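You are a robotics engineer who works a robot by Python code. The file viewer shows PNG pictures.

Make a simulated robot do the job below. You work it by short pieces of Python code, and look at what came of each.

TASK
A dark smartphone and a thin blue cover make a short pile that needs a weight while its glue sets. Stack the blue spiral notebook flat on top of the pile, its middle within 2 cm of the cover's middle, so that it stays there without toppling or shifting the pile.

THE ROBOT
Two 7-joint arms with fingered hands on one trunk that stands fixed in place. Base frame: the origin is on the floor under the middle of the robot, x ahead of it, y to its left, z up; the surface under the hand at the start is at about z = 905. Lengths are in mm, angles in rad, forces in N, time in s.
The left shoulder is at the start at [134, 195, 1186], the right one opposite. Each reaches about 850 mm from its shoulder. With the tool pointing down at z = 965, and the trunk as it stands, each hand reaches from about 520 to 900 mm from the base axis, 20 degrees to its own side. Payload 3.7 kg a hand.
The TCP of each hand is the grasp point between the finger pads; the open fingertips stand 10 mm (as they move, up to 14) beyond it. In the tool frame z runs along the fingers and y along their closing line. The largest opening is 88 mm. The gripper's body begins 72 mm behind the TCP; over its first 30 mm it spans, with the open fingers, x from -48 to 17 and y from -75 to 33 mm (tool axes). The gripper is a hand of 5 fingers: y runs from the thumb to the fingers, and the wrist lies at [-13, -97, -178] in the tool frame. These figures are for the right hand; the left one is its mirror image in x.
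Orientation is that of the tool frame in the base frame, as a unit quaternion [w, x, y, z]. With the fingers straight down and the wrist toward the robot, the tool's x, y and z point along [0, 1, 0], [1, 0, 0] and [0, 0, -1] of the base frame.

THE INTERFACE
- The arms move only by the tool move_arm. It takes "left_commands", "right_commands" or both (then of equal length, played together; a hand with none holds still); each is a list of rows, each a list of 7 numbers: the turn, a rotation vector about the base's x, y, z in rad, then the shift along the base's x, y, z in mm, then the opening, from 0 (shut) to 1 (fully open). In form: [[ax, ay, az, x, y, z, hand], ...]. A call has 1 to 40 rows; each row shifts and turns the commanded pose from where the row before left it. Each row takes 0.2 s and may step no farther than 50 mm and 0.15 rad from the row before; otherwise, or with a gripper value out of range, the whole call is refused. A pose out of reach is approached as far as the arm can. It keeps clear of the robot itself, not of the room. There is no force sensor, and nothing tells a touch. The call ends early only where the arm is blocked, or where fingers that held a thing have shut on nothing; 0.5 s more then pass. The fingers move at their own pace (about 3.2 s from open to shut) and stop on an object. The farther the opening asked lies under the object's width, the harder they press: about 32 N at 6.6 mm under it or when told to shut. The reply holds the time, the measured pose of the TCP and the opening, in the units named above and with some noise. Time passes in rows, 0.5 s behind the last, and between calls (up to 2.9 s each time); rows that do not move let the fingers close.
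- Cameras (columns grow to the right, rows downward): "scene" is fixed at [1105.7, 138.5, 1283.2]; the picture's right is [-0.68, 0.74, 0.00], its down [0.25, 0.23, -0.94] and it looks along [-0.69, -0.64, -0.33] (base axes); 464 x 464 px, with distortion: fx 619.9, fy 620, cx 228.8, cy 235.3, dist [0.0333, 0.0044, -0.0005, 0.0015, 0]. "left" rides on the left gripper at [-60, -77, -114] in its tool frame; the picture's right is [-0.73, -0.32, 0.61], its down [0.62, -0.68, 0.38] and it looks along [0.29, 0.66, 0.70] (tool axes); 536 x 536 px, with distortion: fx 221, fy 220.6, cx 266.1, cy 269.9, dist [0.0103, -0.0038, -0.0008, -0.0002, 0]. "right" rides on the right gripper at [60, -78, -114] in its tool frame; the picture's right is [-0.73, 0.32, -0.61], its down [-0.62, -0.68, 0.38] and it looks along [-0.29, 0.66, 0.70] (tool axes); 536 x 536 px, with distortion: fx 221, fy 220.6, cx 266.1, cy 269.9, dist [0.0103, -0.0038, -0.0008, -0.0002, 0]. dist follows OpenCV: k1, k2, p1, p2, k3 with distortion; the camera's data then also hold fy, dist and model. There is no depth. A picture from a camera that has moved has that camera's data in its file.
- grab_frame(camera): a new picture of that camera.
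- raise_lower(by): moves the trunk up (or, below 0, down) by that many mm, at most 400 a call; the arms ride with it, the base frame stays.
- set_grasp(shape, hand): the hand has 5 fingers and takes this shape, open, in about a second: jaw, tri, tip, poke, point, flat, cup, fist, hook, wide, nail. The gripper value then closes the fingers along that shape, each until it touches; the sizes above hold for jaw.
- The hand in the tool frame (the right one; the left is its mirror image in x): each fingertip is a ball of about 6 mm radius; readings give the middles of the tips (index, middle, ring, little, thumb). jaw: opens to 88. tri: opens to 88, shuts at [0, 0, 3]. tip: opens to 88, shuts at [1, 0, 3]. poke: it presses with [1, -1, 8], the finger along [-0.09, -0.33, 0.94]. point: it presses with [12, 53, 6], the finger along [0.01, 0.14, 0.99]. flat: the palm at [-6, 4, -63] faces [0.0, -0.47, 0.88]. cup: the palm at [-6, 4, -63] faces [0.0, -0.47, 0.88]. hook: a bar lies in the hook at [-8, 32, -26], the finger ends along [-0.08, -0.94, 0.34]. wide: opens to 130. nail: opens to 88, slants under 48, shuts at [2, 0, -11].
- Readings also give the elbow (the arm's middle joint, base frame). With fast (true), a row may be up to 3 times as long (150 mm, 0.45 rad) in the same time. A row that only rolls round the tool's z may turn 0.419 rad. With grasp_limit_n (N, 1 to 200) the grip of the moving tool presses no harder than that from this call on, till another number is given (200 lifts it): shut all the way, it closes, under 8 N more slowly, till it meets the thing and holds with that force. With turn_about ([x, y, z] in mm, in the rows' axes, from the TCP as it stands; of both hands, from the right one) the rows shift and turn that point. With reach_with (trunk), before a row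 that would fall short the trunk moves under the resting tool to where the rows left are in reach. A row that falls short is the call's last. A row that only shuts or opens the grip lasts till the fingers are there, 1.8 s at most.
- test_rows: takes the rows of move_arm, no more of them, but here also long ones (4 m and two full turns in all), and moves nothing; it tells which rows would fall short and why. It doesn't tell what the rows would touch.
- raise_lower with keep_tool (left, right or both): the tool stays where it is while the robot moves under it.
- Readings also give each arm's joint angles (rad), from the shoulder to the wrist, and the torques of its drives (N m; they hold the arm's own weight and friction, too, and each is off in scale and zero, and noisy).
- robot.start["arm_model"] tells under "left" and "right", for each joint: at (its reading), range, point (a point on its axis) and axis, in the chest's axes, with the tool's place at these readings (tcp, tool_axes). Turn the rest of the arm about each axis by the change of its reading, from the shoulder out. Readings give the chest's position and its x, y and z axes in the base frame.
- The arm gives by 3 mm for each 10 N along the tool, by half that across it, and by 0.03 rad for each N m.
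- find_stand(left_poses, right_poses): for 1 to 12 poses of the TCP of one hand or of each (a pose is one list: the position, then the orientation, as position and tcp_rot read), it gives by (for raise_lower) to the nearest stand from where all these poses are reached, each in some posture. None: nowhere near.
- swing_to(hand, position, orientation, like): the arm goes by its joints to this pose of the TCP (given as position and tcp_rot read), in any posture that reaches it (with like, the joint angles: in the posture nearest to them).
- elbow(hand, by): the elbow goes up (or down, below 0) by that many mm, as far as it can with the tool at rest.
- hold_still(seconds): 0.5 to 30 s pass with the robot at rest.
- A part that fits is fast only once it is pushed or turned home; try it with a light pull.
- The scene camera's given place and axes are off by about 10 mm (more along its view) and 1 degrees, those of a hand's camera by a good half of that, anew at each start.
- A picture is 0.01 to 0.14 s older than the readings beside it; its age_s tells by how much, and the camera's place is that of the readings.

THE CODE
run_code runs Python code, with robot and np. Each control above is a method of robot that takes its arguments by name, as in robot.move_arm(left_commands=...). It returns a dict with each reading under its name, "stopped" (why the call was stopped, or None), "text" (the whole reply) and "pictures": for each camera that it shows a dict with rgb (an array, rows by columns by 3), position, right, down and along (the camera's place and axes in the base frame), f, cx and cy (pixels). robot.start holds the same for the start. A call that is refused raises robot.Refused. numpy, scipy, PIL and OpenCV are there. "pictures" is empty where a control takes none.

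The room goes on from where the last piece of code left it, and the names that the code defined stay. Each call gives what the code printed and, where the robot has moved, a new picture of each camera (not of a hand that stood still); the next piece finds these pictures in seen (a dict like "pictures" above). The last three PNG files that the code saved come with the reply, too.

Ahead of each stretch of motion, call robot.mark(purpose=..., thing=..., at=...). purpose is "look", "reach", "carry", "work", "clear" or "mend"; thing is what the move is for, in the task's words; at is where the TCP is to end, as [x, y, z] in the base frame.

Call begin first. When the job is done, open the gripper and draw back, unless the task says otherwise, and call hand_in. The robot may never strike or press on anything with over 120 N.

Request:
begin()

```text
The code runs in /workdir/runs/start0.
t: 0.0
left_position: [606.2, -2.7, 1131.4]
left_tcp_rot: [0.0, 0.707, 0.707, -0.001]
left_finger_gap: 87.9
left_shape: jaw
left_fingertips: [[-5.3, 49.0, 2.0], [9.5, 49.5, 2.6], [22.9, 49.5, 0.2], [35.5, 48.6, -15.3], [-0.2, -50.4, 1.0]]
left_joint angles: [1.635, 0.258, -0.918, 1.836, 0.771, -2.009, 1.103]
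left_joint torques: [16.27, -0.35, 6.08, 1.38, -0.46, 0.29, -0.02]
left_elbow: [459.6, 257.4, 1134.8]
right_position: [349.7, -485.1, 1187.6]
right_tcp_rot: [0.0, 0.708, 0.707, 0.0]
right_finger_gap: 87.8
right_shape: jaw
right_fingertips: [[5.3, 49.5, 2.0], [-8.8, 49.9, 3.3], [-22.9, 48.9, 0.7], [-36.9, 47.7, -15.8], [-0.3, -49.6, 1.1]]
right_joint angles: [-0.035, 1.19, 1.388, 2.1, 1.576, -2.011, 0.171]
right_joint torques: [2.2, 12.8, 3.37, -0.24, -0.04, 0.54, 0.1]
right_elbow: [110.7, -514.8, 1095.8]
trunk travel left (down, up): [-206.0, 209.0]
chest position: [115.3, 0.7, 1192.1]
chest axes: [[0.9594, 0.0, -0.2819], [0.0, 1.0, 0.0], [0.2819, 0.0, 0.9594]]
at 0 s; pictures: scene, right, left
```

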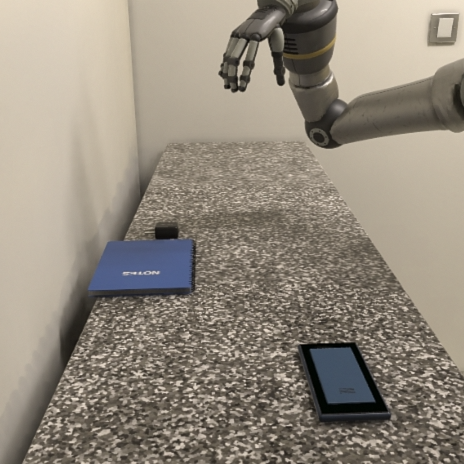

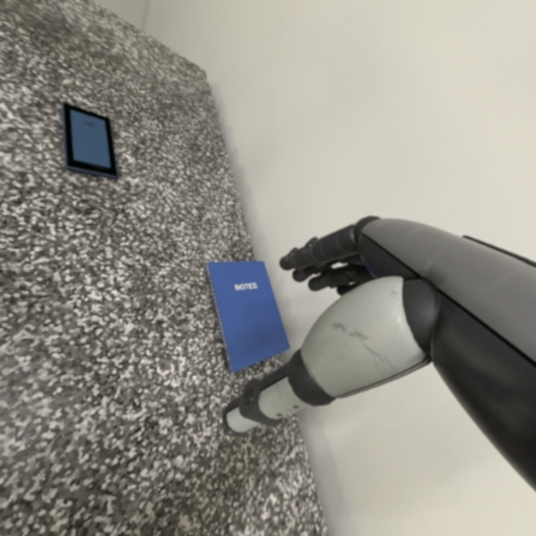

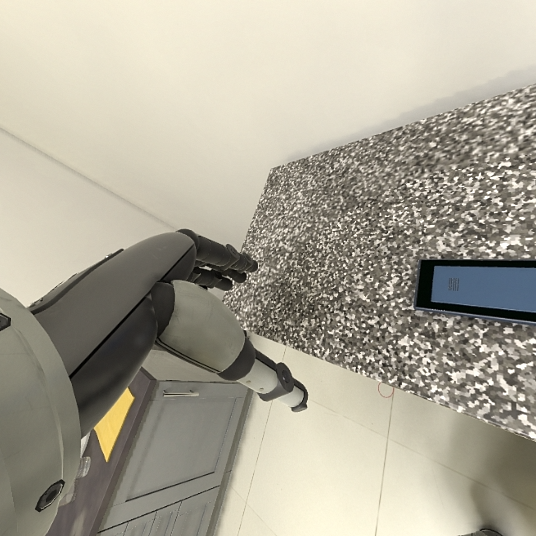

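```python
import cv2
from PIL import Image
S=robot.start
print(S.keys())
P0=S['pictures']
for k,p in P0.items():
    print(k,{kk:(v if kk!='rgb' else v.shape) for kk,v in p.items()})
print(S['arm_model'])
for k,p in P0.items():
    Image.fromarray(p['rgb']).resize((p['rgb'].shape[1]*2,)*2,Image.BICUBIC).save(f'{k}0.png')
```

```text
dict_keys(['stopped', 'text', 't', 'left_position', 'left_tcp_rot', 'left_finger_gap', 'left_shape', 'left_fingertips', 'left_joint angles', 'left_joint torques', 'left_elbow', 'right_position', 'right_tcp_rot', 'right_finger_gap', 'right_shape', 'right_fingertips', 'right_joint angles', 'right_joint torques', 'right_elbow', 'trunk travel left (down, up)', 'chest position', 'chest axes', 'pictures', 'arm_model'])
scene {'position': array([1105.7,  138.5, 1283.2]), 'right': array([-0.6769,  0.7361,  0.    ]), 'down': array([ 0.2461,  0.2264, -0.9424]), 'along': array([-0.6937, -0.638 , -0.3344]), 'f': 619.9, 'cx': 228.8, 'cy': 235.3, 'fy': 620.0, 'dist': array([ 0.0333,  0.0044, -0.0005,  0.0015,  0.    ]), 'model': 'radial', 'age_s': 0.025, 'rgb': (464, 464, 3)}
right {'position': array([ 271.9, -424.8, 1301.4]), 'right': array([ 0.3211, -0.7261,  0.608 ]), 'down': array([-0.6812, -0.6231, -0.3845]), 'along': array([ 0.6579, -0.2907, -0.6948]), 'f': 221.0, 'cx': 266.1, 'cy': 269.9, 'fy': 220.6, 'dist': array([ 0.0103, -0.0038, -0.0008, -0.0002,  0.    ]), 'model': 'radial', 'age_s': 0.03, 'rgb': (536, 536, 3)}
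left {'position': array([ 529.1,  -62. , 1244.2]), 'right': array([-0.3227, -0.7258, -0.6075]), 'down': array([-0.6814,  0.6236, -0.3831]), 'along': array([ 0.6569,  0.2904, -0.6958]), 'f': 221.0, 'cx': 266.1, 'cy': 269.9, 'fy': 220.6, 'dist': array([ 0.0103, -0.0038, -0.0008, -0.0002,  0.    ]), 'model': 'radial', 'age_s': 0.039, 'rgb': (536, 536, 3)}
{'left': {'at': [1.63485, 0.25744, -0.91804, 1.83678, 0.77213, -2.0087, 1.10252], 'range': [[-1.15192, 2.96706], [-0.40143, 2.56563], [-2.56563, 2.56563], [0.03491, 2.51327], [-2.86234, 2.86234], [-2.00713, 2.00713], [-3.00197, 3.00197]], 'point': [[20.0, 125.0, 0.0], [20.0, 195.0, 0.0], [116.3, 220.4, 6.2], [346.1, 256.7, 39.2], [365.8, 178.6, 103.0], [345.7, 9.7, 224.4], [389.8, 9.8, 191.5]], 'axis': [[0.0, -1.0, 0.0], [-0.064, 0.0, 0.9979], [-0.965, -0.2547, -0.0619], [0.2052, -0.5873, -0.7829], [0.0964, 0.8082, -0.581], [-0.5324, -0.4514, -0.7161], [-0.8025, -0.0001, 0.5967]], 'slides': [False, False, False, False, False, False, False], 'tcp': [488.7, -2.8, 81.0], 'tool_axes': [[-0.0001, 1.0, 0.0], [0.9595, 0.0001, 0.2818], [0.2818, 0.0, -0.9595]]}, 'right': {'at': [-0.03526, 1.19031, 1.38823, 2.1005, 1.57568, -2.0101, 0.17069], 'range': [[-1.15192, 2.96706], [-0.40143, 2.56563], [-2.56563, 2.56563], [0.03491, 2.51327], [-2.86234, 2.86234], [-2.00713, 2.00713], [-3.00197, 3.00197]], 'point': [[20.0, -125.0, 0.0], [20.0, -195.0, 0.0], [18.7, -287.7, -37.1], [22.1, -515.0, -96.4], [43.7, -529.4, 3.1], [83.6, -497.3, 205.6], [127.7, -497.3, 172.8]], 'axis': [[0.0, -1.0, 0.0], [-0.9994, 0.0, 0.0352], [-0.0131, -0.9285, -0.3712], [-0.9769, -0.0674, 0.203], [0.1909, 0.1538, 0.9695], [0.1013, -0.9855, 0.1364], [0.8025, -0.0001, -0.5967]], 'slides': [False, False, False, False, False, False, False], 'tcp': [226.7, -484.7, 62.3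], 'tool_axes': [[0.0, 1.0, -0.0001], [0.9595, 0.0, 0.2818], [0.2818, -0.0001, -0.9595]]}}
at 0 s; pictures: scene0.png, right0.png, left0.png
```

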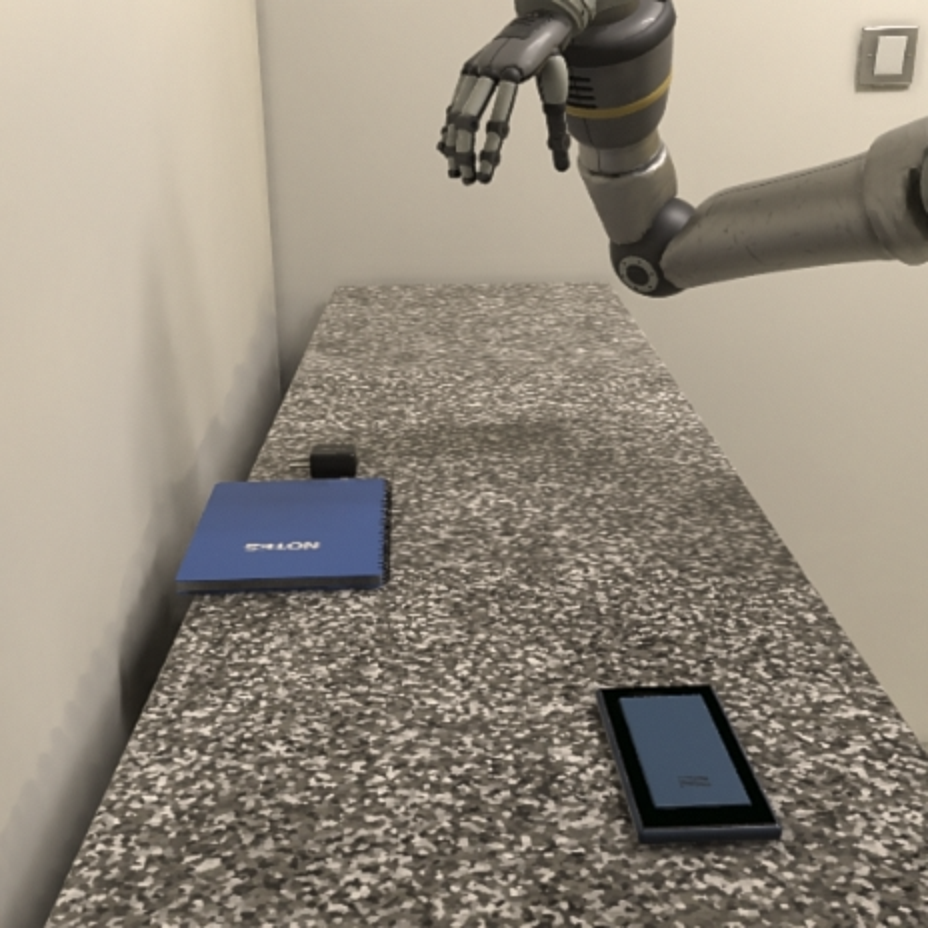

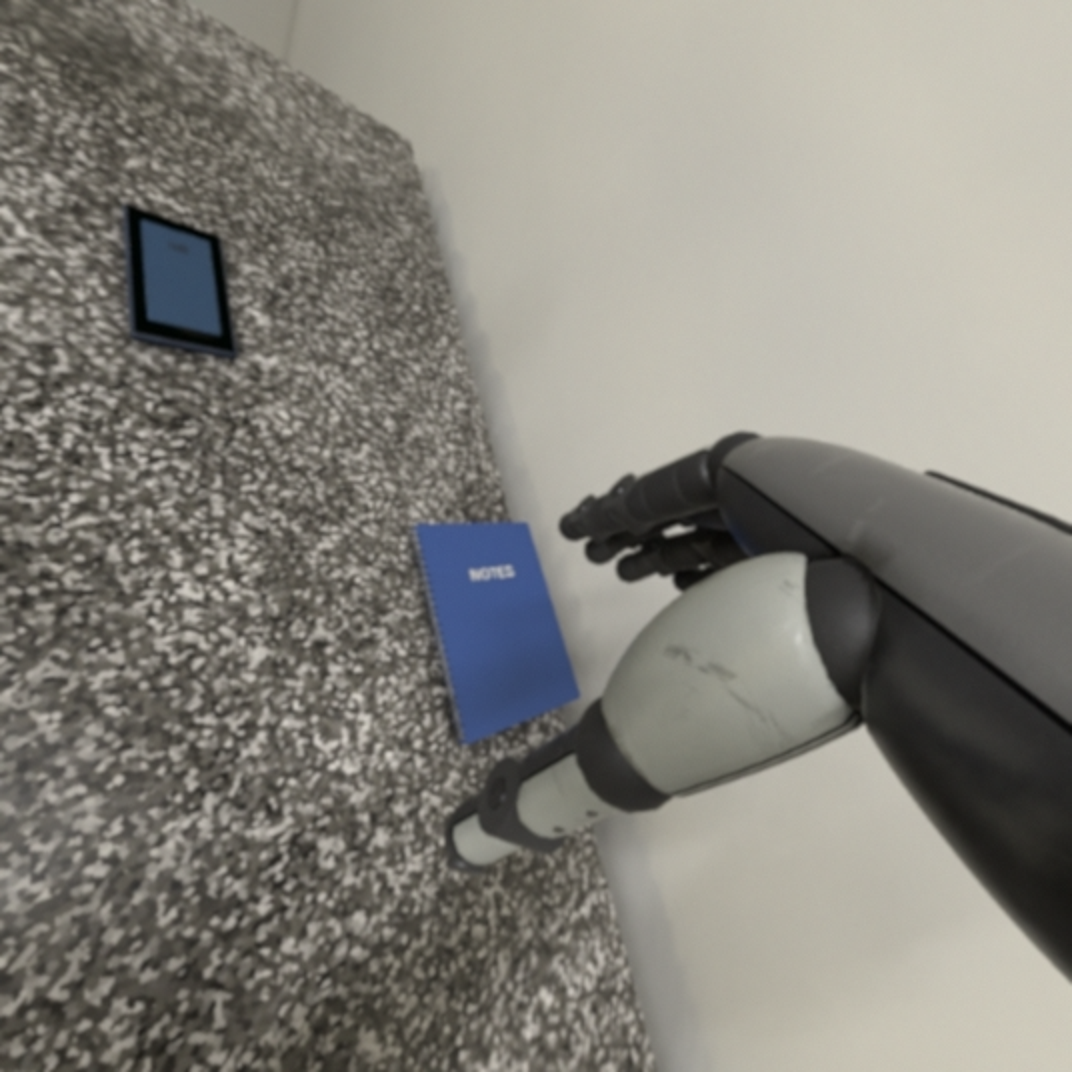

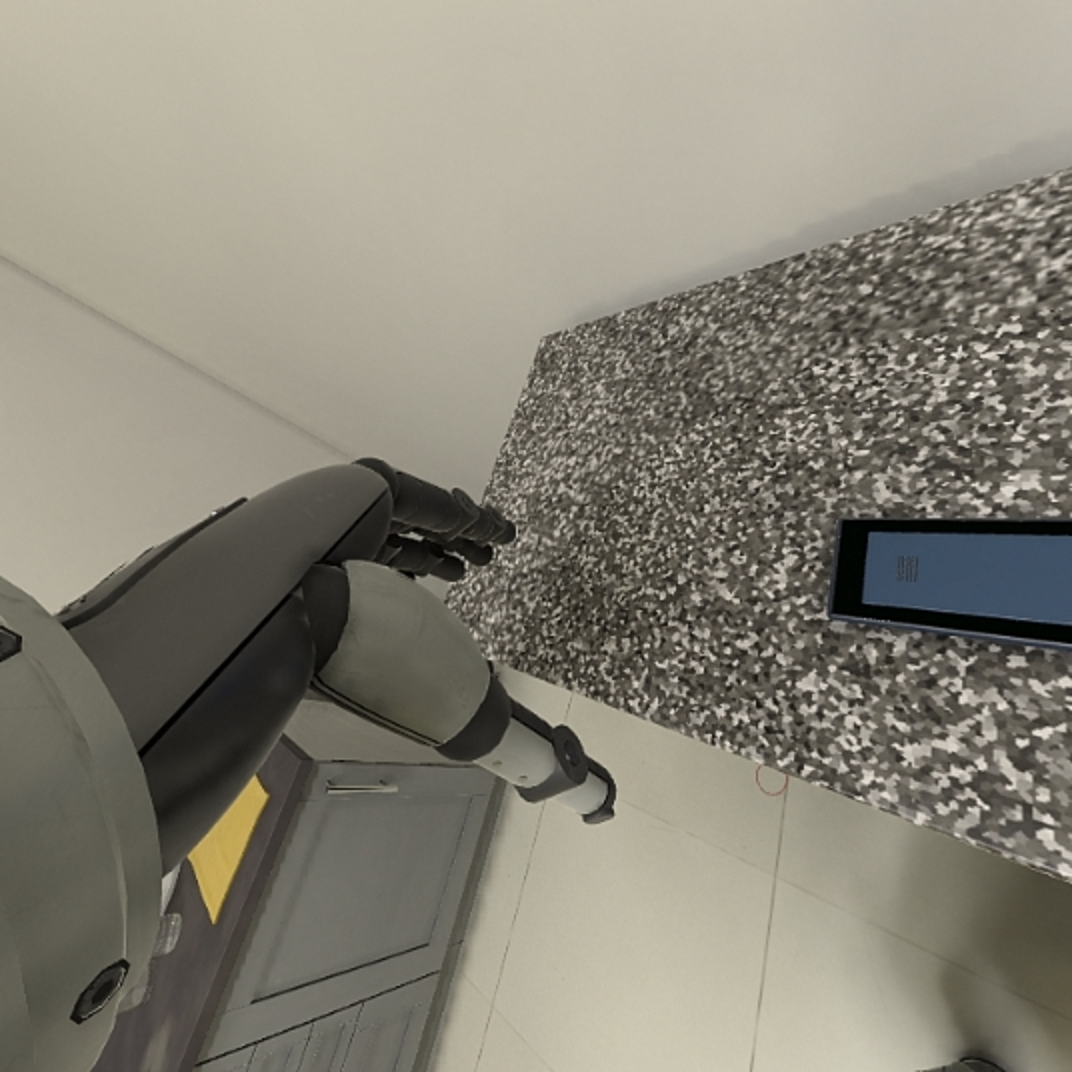

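```python
from scipy.spatial.transform import Rotation as Rot
np.set_printoptions(precision=1,suppress=True,linewidth=150)
def Kof(p): return np.array([[p['f'],0,p['cx']],[0,p['fy'],p['cy']],[0,0,1.]])
def Rof(p): return np.array([p['right'],p['down'],p['along']])
def proj(p,X):
    X=np.atleast_2d(np.array(X,float)); c=(X-p['position'])@Rof(p).T
    z=np.where(c[:,2]>1e-3,c[:,2],np.nan)
    x=c[:,0]/z;y=c[:,1]/z;k1,k2,p1,p2,k3=p['dist'];r2=x*x+y*y
    r2=np.where(r2<4,r2,np.nan)
    g=1+k1*r2+k2*r2**2
    xd=x*g+2*p1*x*y+p2*(r2+2*x*x);yd=y*g+p1*(r2+2*y*y)+2*p2*x*y
    return np.c_[p['f']*xd+p['cx'],p['fy']*yd+p['cy']]
def ray(p,uv):
    uv=np.atleast_2d(np.array(uv,float))
    n=cv2.undistortPoints(uv.reshape(-1,1,2),Kof(p),np.array(p['dist'])).reshape(-1,2)
    d=np.c_[n,np.ones(len(n))]@Rof(p); return d/np.linalg.norm(d,axis=1,keepdims=True)
def onz(p,uv,z):
    d=ray(p,uv); t=(z-p['position'][2])/d[:,2]; return p['position']+d*t[:,None]
def tri(obs):
    A=np.zeros((3,3));b=np.zeros(3)
    for p,uv in obs:
        d=ray(p,uv)[0];M=np.eye(3)-np.outer(d,d);A+=M;b+=M@p['position']
    X=np.linalg.solve(A,b)
    return X,[float(np.linalg.norm(proj(p,X)[0]-uv)) for p,uv in obs]
def ortho(p,z,x0,x1,y0,y1,s=1.0,grid=100):
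    xs=np.arange(x1,x0,-1/s);ys=np.arange(y1,y0,-1/s)
    XX,YY=np.meshgrid(xs,ys,indexing='ij')
    uv=proj(p,np.c_[XX.ravel(),YY.ravel(),np.full(XX.size,z)])
    uv=np.nan_to_num(uv,nan=-10).astype(np.float32)
    im=cv2.remap(p['rgb'],uv[:,0].reshape(XX.shape),uv[:,1].reshape(XX.shape),cv2.INTER_CUBIC).copy()
    if grid:
        for x in np.arange(np.ceil(x0/grid)*grid,x1,grid):
            r=int((x1-x)*s);cv2.line(im,(0,r),(im.shape[1],r),(255,255,0),1);cv2.putText(im,f'x{int(x)}',(2,r-2),0,0.4,(255,0,0),1)
        for y in np.arange(np.ceil(y0/grid)*grid,y1,grid):
            c=int((y1-y)*s);cv2.line(im,(c,0),(c,im.shape[0]),(255,255,0),1);cv2.putText(im,f'y{int(y)}',(c+2,12),0,0.4,(255,0,0),1)
    return im
def crop(p,u0,v0,u1,v1,s,name):
    im=Image.fromarray(p['rgb'][v0:v1,u0:u1]).resize(((u1-u0)*s,(v1-v0)*s),Image.BICUBIC); im.save(name)
for k in P0:
    Image.fromarray(ortho(P0[k],905,-100,1200,-1000,500,0.7)).save(f'o_{k}.png')
```

```text
at 0 s; pictures: o_scene.png, o_right.png, o_left.png
```

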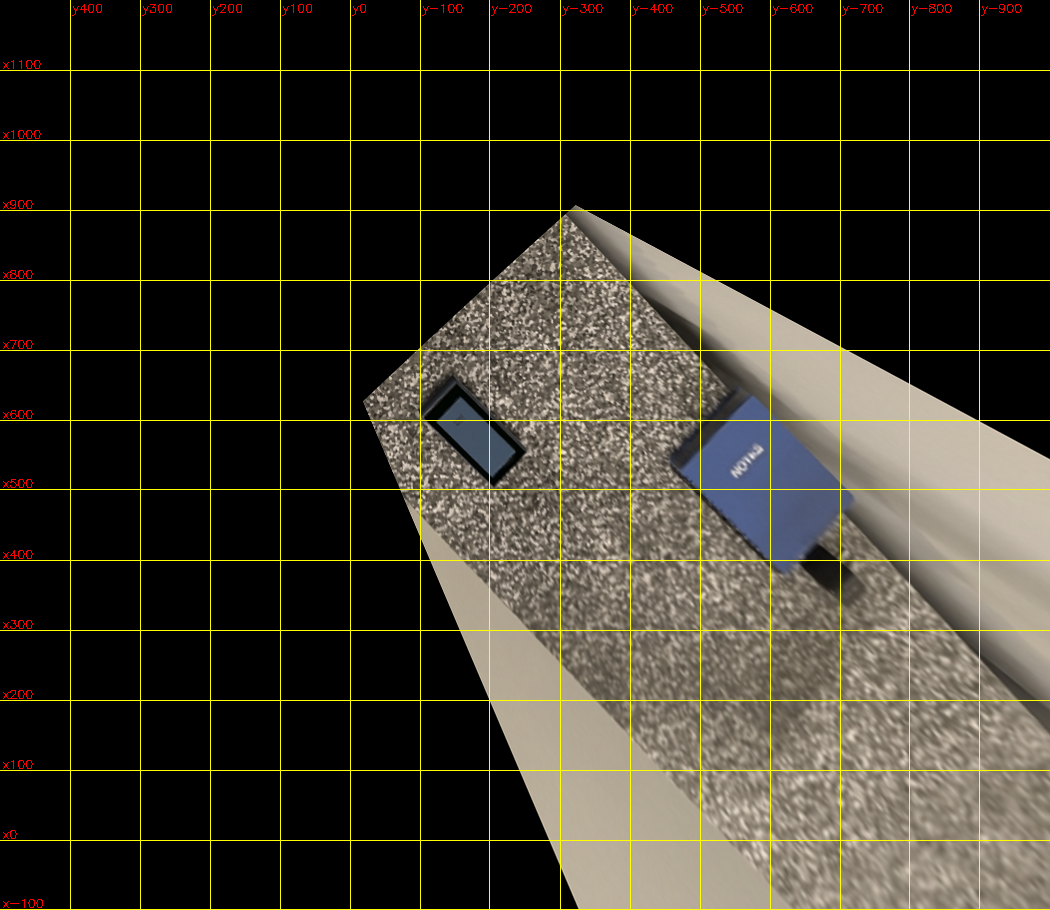

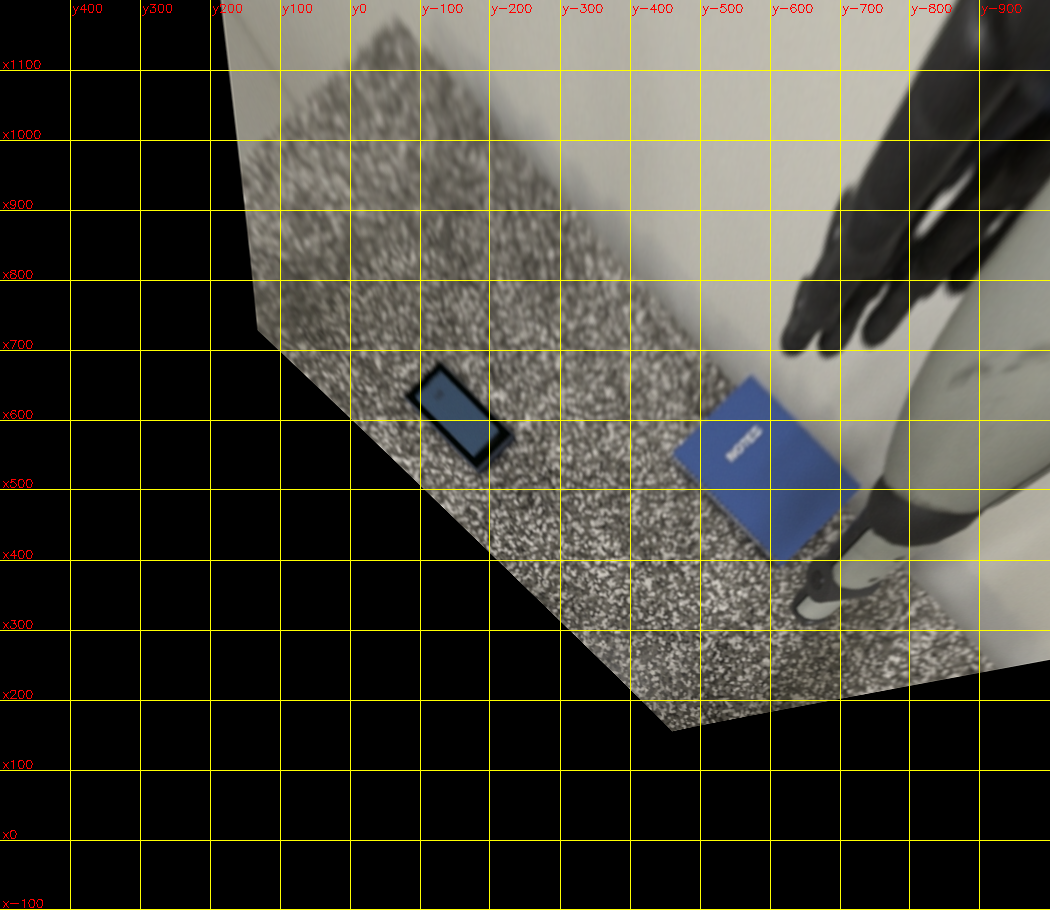

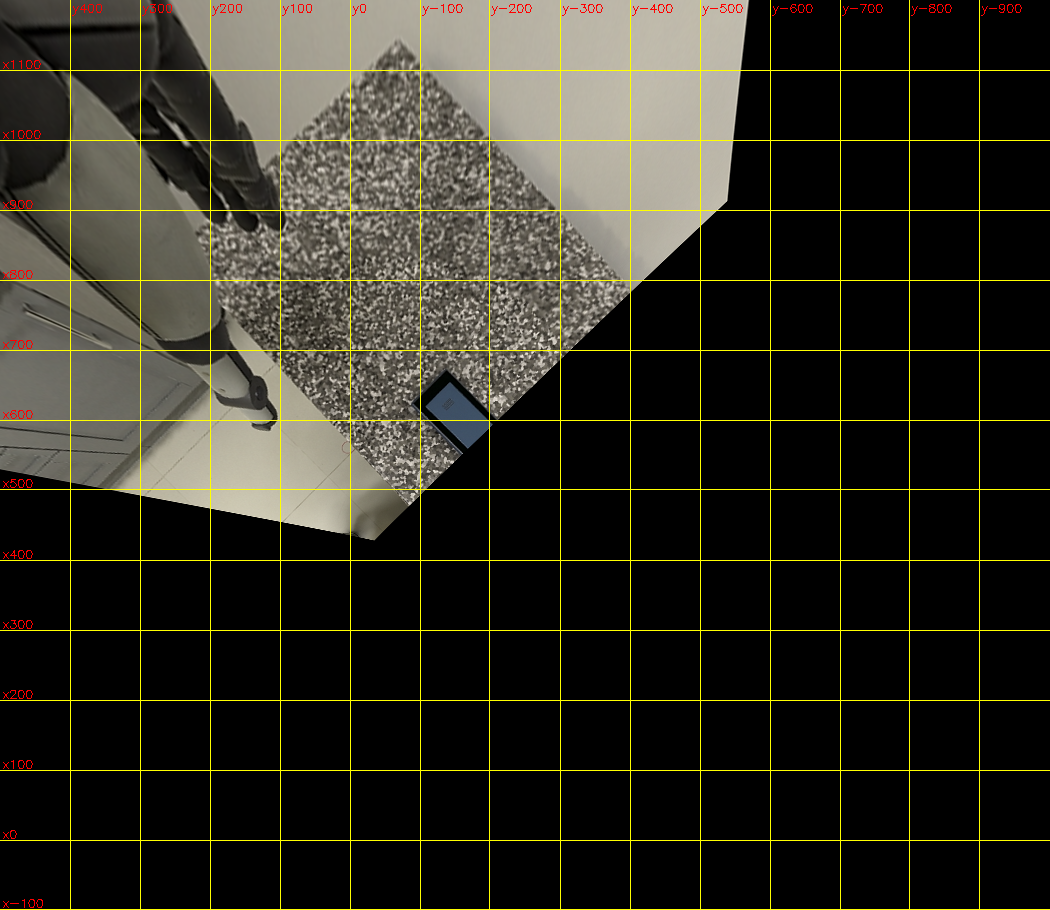

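```python
def avg(cam,n=6):
    ps=[robot.grab_frame(camera=cam)['pictures'][cam] for i in range(n)]
    q=dict(ps[-1]); q['rgb']=np.mean([p['rgb'].astype(float) for p in ps],0).round().astype(np.uint8)
    q['position']=np.mean([p['position'] for p in ps],0)
    Rm=Rot.from_matrix([Rof(p) for p in ps]).mean().as_matrix()
    q['right'],q['down'],q['along']=Rm
    return q
A0={k:avg(k) for k in ['scene','left','right']}
for k in A0: print(k,A0[k]['position'],np.round(Rof(A0[k]),4).tolist())
crop(A0['scene'],75,210,215,310,8,'a.png')
crop(A0['scene'],285,330,405,435,8,'b.png')
crop(A0['right'],190,245,310,385,8,'c.png')
```

```text
scene [1105.7  138.5 1283.2] [[-0.6769, 0.7361, 0.0], [0.2461, 0.2264, -0.9424], [-0.6937, -0.6379, -0.3344]]
left [ 529.1  -62.  1244.2] [[-0.3227, -0.7258, -0.6075], [-0.6814, 0.6236, -0.3831], [0.6569, 0.2904, -0.6958]]
right [ 271.9 -424.8 1301.4] [[0.3211, -0.7261, 0.608], [-0.6812, -0.6231, -0.3844], [0.6579, -0.2907, -0.6947]]
at 0 s; pictures: a.png, b.png, c.png
```

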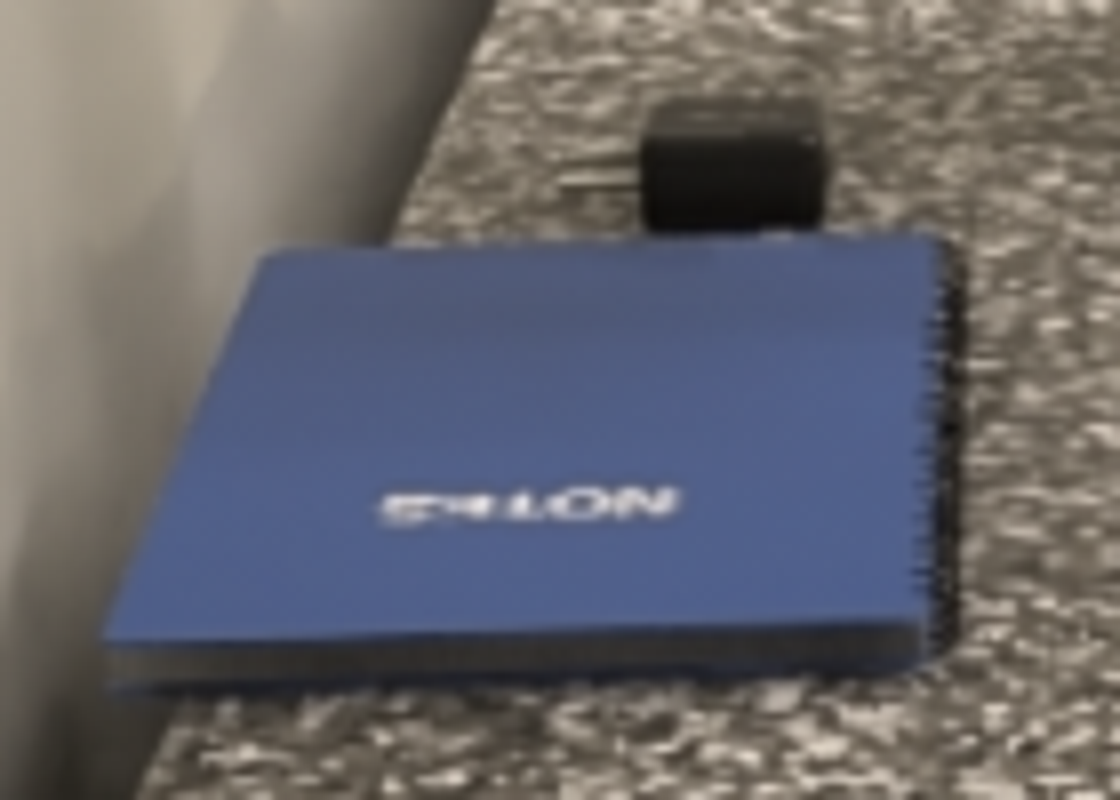

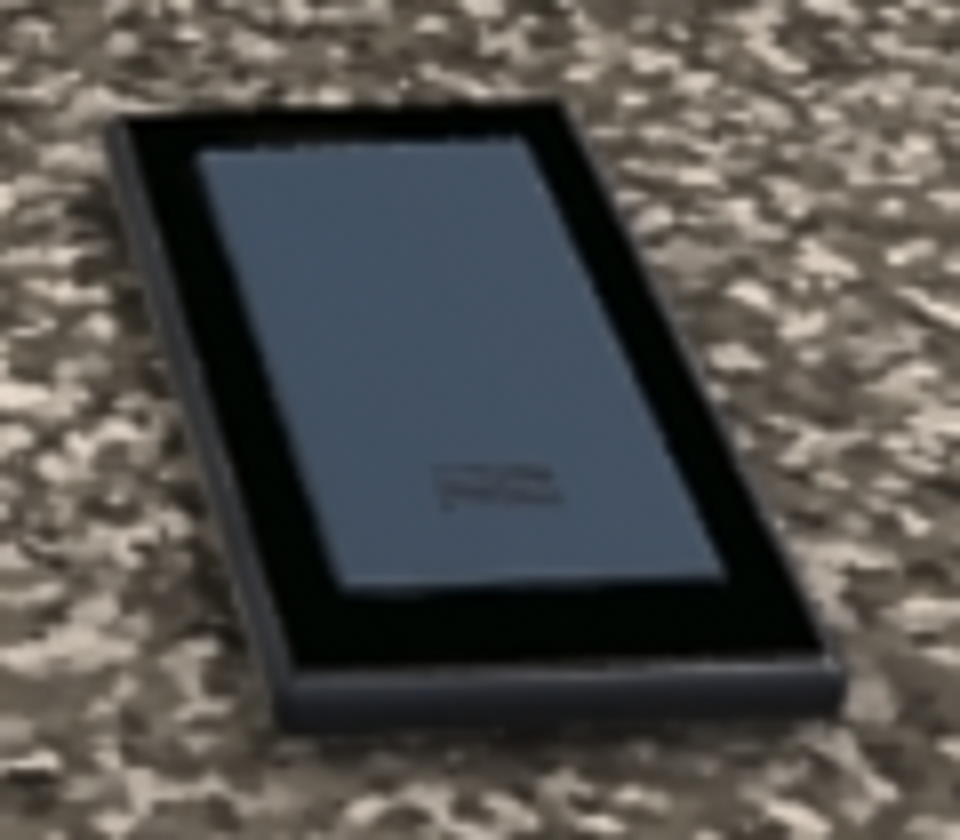

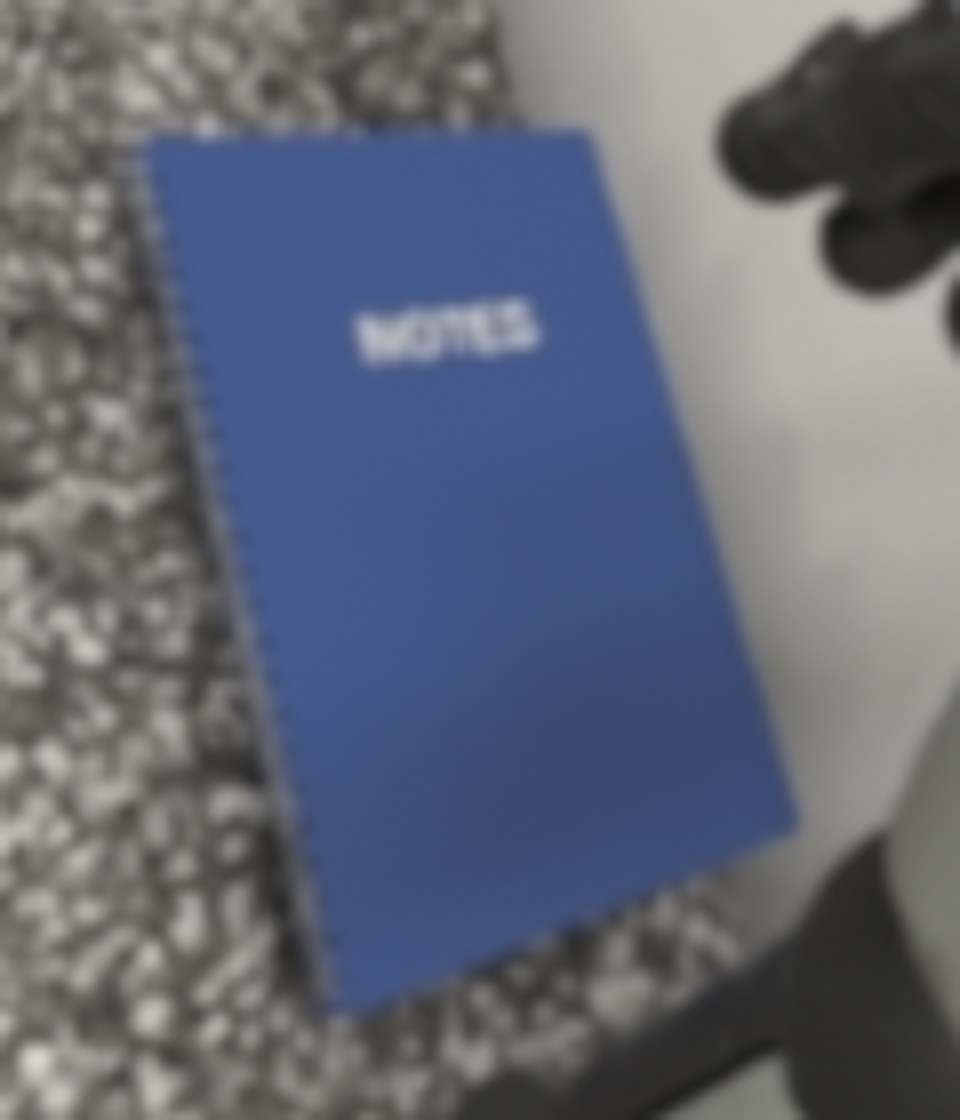

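```python
from scipy.optimize import least_squares
def patch(p,z,cx,cy,h,s=1.0):
    im=ortho(p,z,cx-h,cx+h,cy-h,cy+h,s,grid=0); return im
def gray(im,sig=1.5):
    g=cv2.cvtColor(im,cv2.COLOR_RGB2GRAY).astype(np.float32)
    return cv2.GaussianBlur(g,(0,0),sig)-cv2.GaussianBlur(g,(0,0),sig*5)
def match(pa,pb,pts,z=905,h=30,sr=35,sig=2.0,thr=0.55):
    out=[]
    for cx,cy in pts:
        a=patch(pa,z,cx,cy,h);b=patch(pb,z,cx,cy,h+sr)
        if (a.sum(2)==0).mean()>0.01 or (b[sr:-sr,sr:-sr].sum(2)==0).mean()>0.01: continue
        if (a[...,2].astype(int)-a[...,0]>15).mean()>0.005 or (a.max(2)<20).mean()>0.01: continue
        ga=gray(a,sig)
        if min(ga[:h,:h].std(),ga[h:,:h].std(),ga[:h,h:].std(),ga[h:,h:].std())<4: continue
        r=cv2.matchTemplate(gray(b,sig),ga,cv2.TM_CCOEFF_NORMED)
        _,m,_,(j,i)=cv2.minMaxLoc(r)
        if m<thr or min(i,j)==0 or max(i,j)>=2*sr: continue
        di=0.5*(r[i-1,j]-r[i+1,j])/(r[i-1,j]-2*m+r[i+1,j]);dj=0.5*(r[i,j-1]-r[i,j+1])/(r[i,j-1]-2*m+r[i,j+1])
        dx=-(i+di-sr);dy=-(j+dj-sr)
        out.append((cx,cy,dx,dy,m,proj(pa,[cx,cy,z])[0],proj(pb,[cx+dx,cy+dy,z])[0]))
    return out
pts=[(x,y) for x in range(200,1100,45) for y in range(-800,200,45) if 620<x-y<1130]
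M={}
for a,b in [('scene','right'),('left','right'),('scene','left')]:
    M[a,b]=match(A0[a],A0[b],pts)
    print(a,b,len(M[a,b]))
    for m in M[a,b][::3]: print('  ',m[0],m[1],round(m[2],1),round(m[3],1),round(m[4],2))
```

```text
scene right 73
   245 -620 -19.1 -12.7 0.69
   245 -485 -13.9 -3.4 0.8
   290 -755 -23.3 -26.6 0.79
   290 -620 -17.6 -14.3 0.8
   290 -485 -12.8 -4.3 0.84
   335 -755 -21.9 -28.5 0.7
   335 -485 -10.5 -4.9 0.82
   335 -350 -5.5 3.5 0.86
   380 -440 -7.2 -2.5 0.9
   380 -305 -2.2 5.9 0.91
   425 -395 -4.1 0.1 0.88
   425 -260 0.5 7.3 0.89
   470 -350 -1.1 2.4 0.89
   470 -215 3.7 9.8 0.92
   515 -350 0.9 1.8 0.88
   560 -395 1.7 -2.0 0.84
   605 -485 1.9 -9.0 0.83
   605 -350 5.1 0.5 0.84
   605 -80 12.3 15.2 0.79
   650 -350 7.4 0.1 0.83
   650 -215 10.4 8.3 0.81
   695 -305 10.8 2.7 0.86
   695 -170 13.5 10.2 0.85
   740 -260 14.1 5.0 0.8
   785 -260 16.4 4.4 0.76
left right 57
   650 -35 7.3 6.6 0.87
   695 -125 9.8 3.2 0.8
   695 10 10.0 8.4 0.85
   740 -170 11.5 0.8 0.82
   740 -35 12.5 6.8 0.79
   785 -305 13.9 -5.8 0.84
   785 -170 14.6 0.9 0.83
   785 -35 14.6 6.9 0.79
   830 -260 16.7 -3.9 0.81
   830 -125 16.9 2.6 0.77
   830 10 17.3 8.8 0.79
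   875 -170 19.6 0.8 0.73
   875 -35 19.7 7.1 0.78
   920 -170 22.1 0.4 0.76
   920 -35 22.1 7.4 0.77
   965 -125 25.2 3.2 0.73
   965 10 25.0 9.1 0.71
   1010 -80 27.5 5.0 0.73
   1010 55 27.7 11.0 0.7
scene left 7
   605 -80 6.9 9.5 0.9
   740 -260 2.3 8.0 0.96
   785 -260 2.1 7.8 0.96
at 0 s; pictures: none, as the robot has not moved
```

```python
def Rq(q): return Rot.from_quat([q[1],q[2],q[3],q[0]]).as_matrix()
def tips(r,h): return np.array(r[h+'_position'])+np.array(r[h+'_fingertips'])@Rq(r[h+'_tcp_rot']).T
def overlay(p,X,box,s,name,rad=6,lines=None):
    u0,v0,u1,v1=box
    im=np.array(Image.fromarray(p['rgb'][v0:v1,u0:u1]).resize(((u1-u0)*s,(v1-v0)*s),Image.BICUBIC))
    for x in np.atleast_2d(X):
        uv=proj(p,x)[0]
        if np.isnan(uv).any(): continue
        d=(x-p['position'])@p['along']
        c=((uv-[u0,v0]+0.5)*s).astype(int)
        cv2.circle(im,tuple(int(t) for t in c),max(2,int(rad*p['f']/d*s)),(255,0,0),1)
    for L in (lines or []):
        uv=(proj(p,L)-[u0,v0]+0.5)*s
        if np.isnan(uv).any(): continue
        cv2.polylines(im,[uv.astype(np.int32)],True,(0,255,0),1)
    Image.fromarray(im).save(name)
overlay(A0['scene'],tips(S,'right'),(205,40,305,105),10,'a.png')
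overlay(A0['right'],tips(S,'right'),(205,235,385,450),5,'b.png')
overlay(A0['left'],tips(S,'left'),(170,235,330,430),5,'c.png')
print(proj(A0['scene'],tips(S,'right')),proj(A0['right'],tips(S,'right')),proj(A0['left'],tips(S,'left')))
```

```text
[[244.5  85. ]
 [237.2  85.2]
 [230.7  82.7]
 [224.4  70.7]
 [283.   79.2]] [[278.9 260.2]
 [290.  271.2]
 [303.3 281.2]
 [329.6 285.7]
 [233.9 389.3]] [[253.6 259.7]
 [241.3 271. ]
 [228.2 279.8]
 [203.9 283.4]
 [300.3 390.7]]
at 0 s; pictures: a.png, b.png, c.png
```

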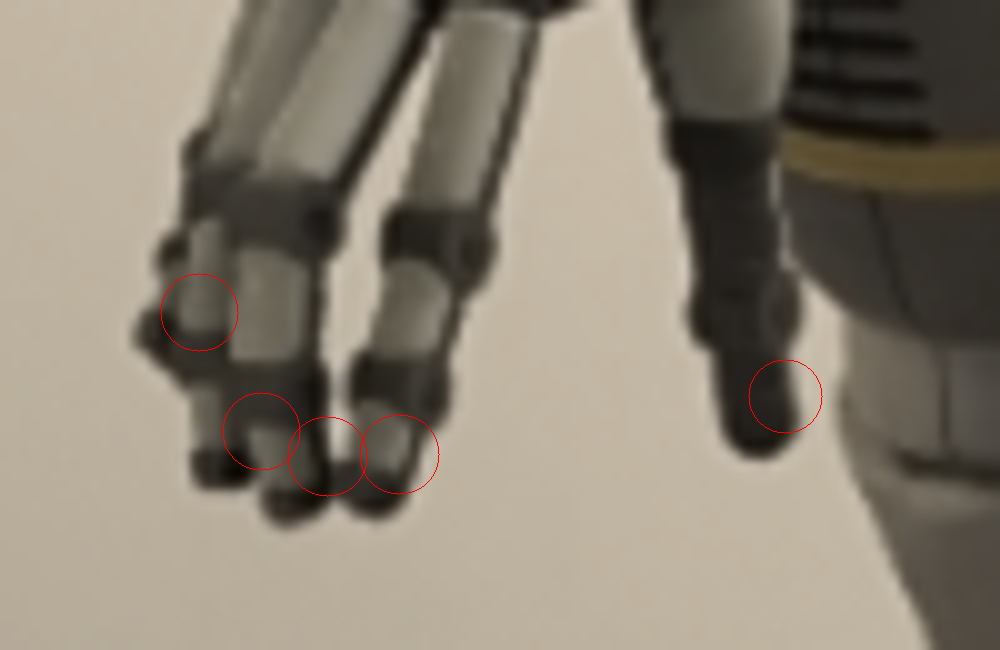

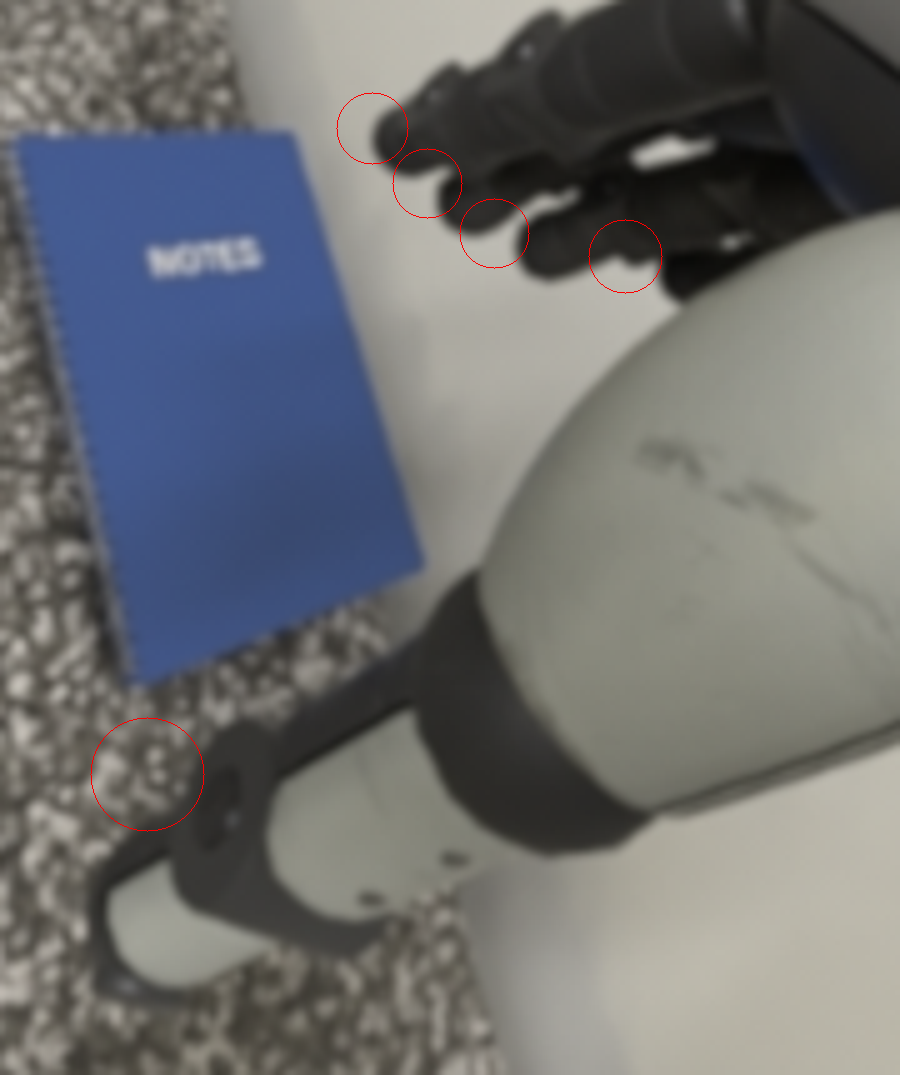

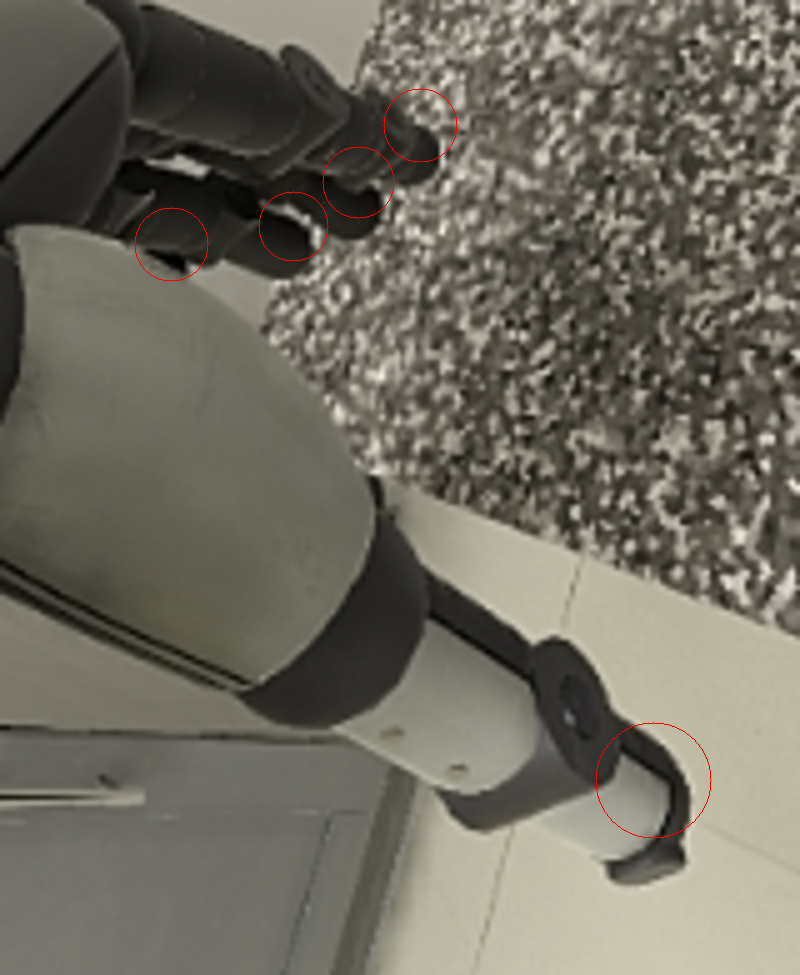

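```python
def cor(p,c):
    q=dict(p);R=Rof(p)
    q['position']=p['position']+c[:3]@R
    R2=Rot.from_rotvec(c[3:6]).as_matrix()@R
    q['right'],q['down'],q['along']=R2
    return q
def px(box,s,l): return np.array(l,float)/s+np.array(box[:2])-0.5
TO=[('scene',A0['scene'],tips(S,'right')[[0,1,2,4]],px((205,40),10,[(373,485),(294,490),(224,458),(757,424)]),0.8),
    ('right',A0['right'],tips(S,'right')[[0,1,2,4]],px((205,235),5,[(408,140),(473,200),(551,244),(155,912)]),2.0),
    ('left',A0['left'],tips(S,'left')[[0,1,2,4]],px((170,235),5,[(407,152),(349,207),(280,247),(632,812)]),2.0)]
MM=[(a,A0[a],b,A0[b],np.array([m[5] for m in M[a,b]]),np.array([m[6] for m in M[a,b]])) for a,b in M]
idx={'scene':0,'left':6,'right':12}
def res(x):
    C={k:x[i:i+6] for k,i in idx.items()};z=x[18];r=[]
    for a,pa,b,pb,ua,ub in MM:
        r.append(((onz(cor(pa,C[a]),ua,z)-onz(cor(pb,C[b]),ub,z))[:,:2]/1.0).ravel())
    for k,p,X,uv,sg in TO: r.append(((proj(cor(p,C[k]),X)-uv)/sg).ravel())
    r.append(C['scene']/[7,7,12,.012,.012,.012])
    for k in ['left','right']: r.append(C[k]/[4,4,6,.007,.007,.007])
    r.append([(z-905)/4])
    return np.concatenate(r)
sol=least_squares(res,np.r_[np.zeros(18),905],loss='soft_l1',x_scale=np.r_[[1,1,1,.002,.002,.002]*3,1])
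X=sol.x;CC={k:X[i:i+6] for k,i in idx.items()};ZT=X[18]
for k in CC: print(k,CC[k][:3],np.degrees(CC[k][3:]).round(2).tolist())
print(ZT,np.sqrt(np.mean(sol.fun**2)),sol.fun[-43:])
print(np.sqrt(np.diag(np.linalg.inv(sol.jac.T@sol.jac))).round(4).tolist())
B={k:cor(A0[k],CC[k]) for k in A0}
ns=px((75,210),8,[(103,640),(928,618),(940,235),(262,255)])
nr=px((190,245),8,[(592,130),(143,137),(340,1025),(803,828)])
NB=[]
for a,b in zip(ns,nr):
    x,e=tri([(B['scene'],a),(B['right'],b)]);NB.append(x);print(x,e)
NB=np.array(NB);print([np.linalg.norm(NB[i]-NB[(i+1)%4]) for i in range(4)],NB.mean(0))
print('nb bottom',onz(B['scene'],px((75,210),8,[(108,700),(925,675)]),ZT))
cs=px((285,330),8,[(195,153),(524,140),(727,577),(341,589)])
for z in (ZT+9,ZT+11):
    c=onz(B['scene'],cs,z);print('cover',c,c.mean(0),[np.linalg.norm(c[i]-c[(i+1)%4]) for i in range(4)])
print(tri([(B['scene'],cs[2]),(B['left'],np.array([863,604])/2-.5)]),tri([(B['scene'],cs[3]),(B['left'],np.array([868,532])/2-.5)]))
print('phone bottom',onz(B['scene'],px((285,330),8,[(278,733),(843,716)]),ZT))
print('front edge',onz(B['scene'],np.array([(607,284),(927,750)])/2-.5,ZT),onz(B['left'],np.array([(500,665),(1070,880)])/2-.5,ZT))
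print('back edge',onz(B['scene'],np.array([(337,285),(45,927)])/2-.5,ZT),onz(B['left'],np.array([(541,337),(1070,167)])/2-.5,ZT))
print('charger',onz(B['scene'],px((75,210),8,[(645,232),(825,228)]),ZT))
```

```text
scene [ 3.3  3.5 -5.6] [-0.38, 0.13, -0.78]
left [ 1.5 -4.8 -3.9] [0.04, -0.25, -0.09]
right [-3.2 -3.  16.4] [0.09, 0.51, 0.21]
906.4282415585717 0.34448237777077007 [-0.3 -0.4  0.5 -0.5  1.2  0.5 -0.4 -0.5  0.2  0.3 -0.3  0.3 -0.8  1.4  0.8 -0.9  0.1  0.4 -0.1  0.3  0.4  0.6 -0.2 -0.8  0.5  0.5 -0.5 -0.6  0.2
 -1.1  0.4 -1.2 -0.7  0.1 -0.6 -0.2 -0.8 -0.8  2.7  0.2  1.3  0.5  0.4]
[1.9933, 1.0292, 2.7937, 0.0006, 0.002, 0.0009, 0.7995, 0.9755, 1.2903, 0.0028, 0.0024, 0.0019, 0.7314, 0.7698, 0.8629, 0.0015, 0.0017, 0.0014, 1.167]
[ 646.7 -559.5  918.8] [0.13226554379826033, 0.07780044871667649]
[ 542.5 -455.1  918.3] [0.45043048730262825, 0.34098018057697443]
[ 393.6 -603.5  917.2] [0.11695570298892076, 0.12188266883703472]
[ 500.  -707.3  917.6] [0.012247564478013975, 0.009760268891760597]
[np.float64(147.43529094508497), np.float64(210.21454120394358), np.float64(148.6401054707021), np.float64(208.30612737884584)] [ 520.7 -581.3  918. ]
nb bottom [[ 646.2 -560.2  906.4]
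 [ 542.3 -455.9  906.4]]
cover [[ 572.  -224.8  915.4]
 [ 537.1 -190.9  915.4]
 [ 615.1 -112.7  915.4]
 [ 649.4 -147.4  915.4]] [ 593.4 -168.9  915.4] [np.float64(48.72941172869912), np.float64(110.40046450997977), np.float64(48.78386358767325), np.float64(109.48050188267955)]
cover [[ 575.  -222.8  917.4]
 [ 540.2 -189.   917.4]
 [ 617.7 -111.3  917.4]
 [ 651.9 -145.8  917.4]] [ 596.2 -167.2  917.4] [np.float64(48.46334866979699), np.float64(109.7976769069754), np.float64(48.51750322109481), np.float64(108.88273728450972)]
(array([ 616.1, -112.1,  916.2]), [0.05250033236180712, 0.04145569523460902]) (array([ 651.1, -146. ,  916.8]), [0.2582204007617761, 0.2033984766321848])
phone bottom [[ 668.6 -143.3  906.4]
 [ 619.5  -93.6  906.4]]
front edge [[ -521.6 -1028.6   906.4]
 [  493.3   -73.8   906.4]] [[748.2 165.2 906.4]
 [477.1 -89.4 906.4]]
back edge [[ -243.5 -1369.    906.4]
 [  895.6  -308.8   906.4]] [[1145.3  -75.4  906.4]
 [ 785.8 -410.5  906.4]]
charger [[ 414.7 -679.   906.4]
 [ 386.1 -649.5  906.4]]
at 0 s; pictures: none, as the robot has not moved
```

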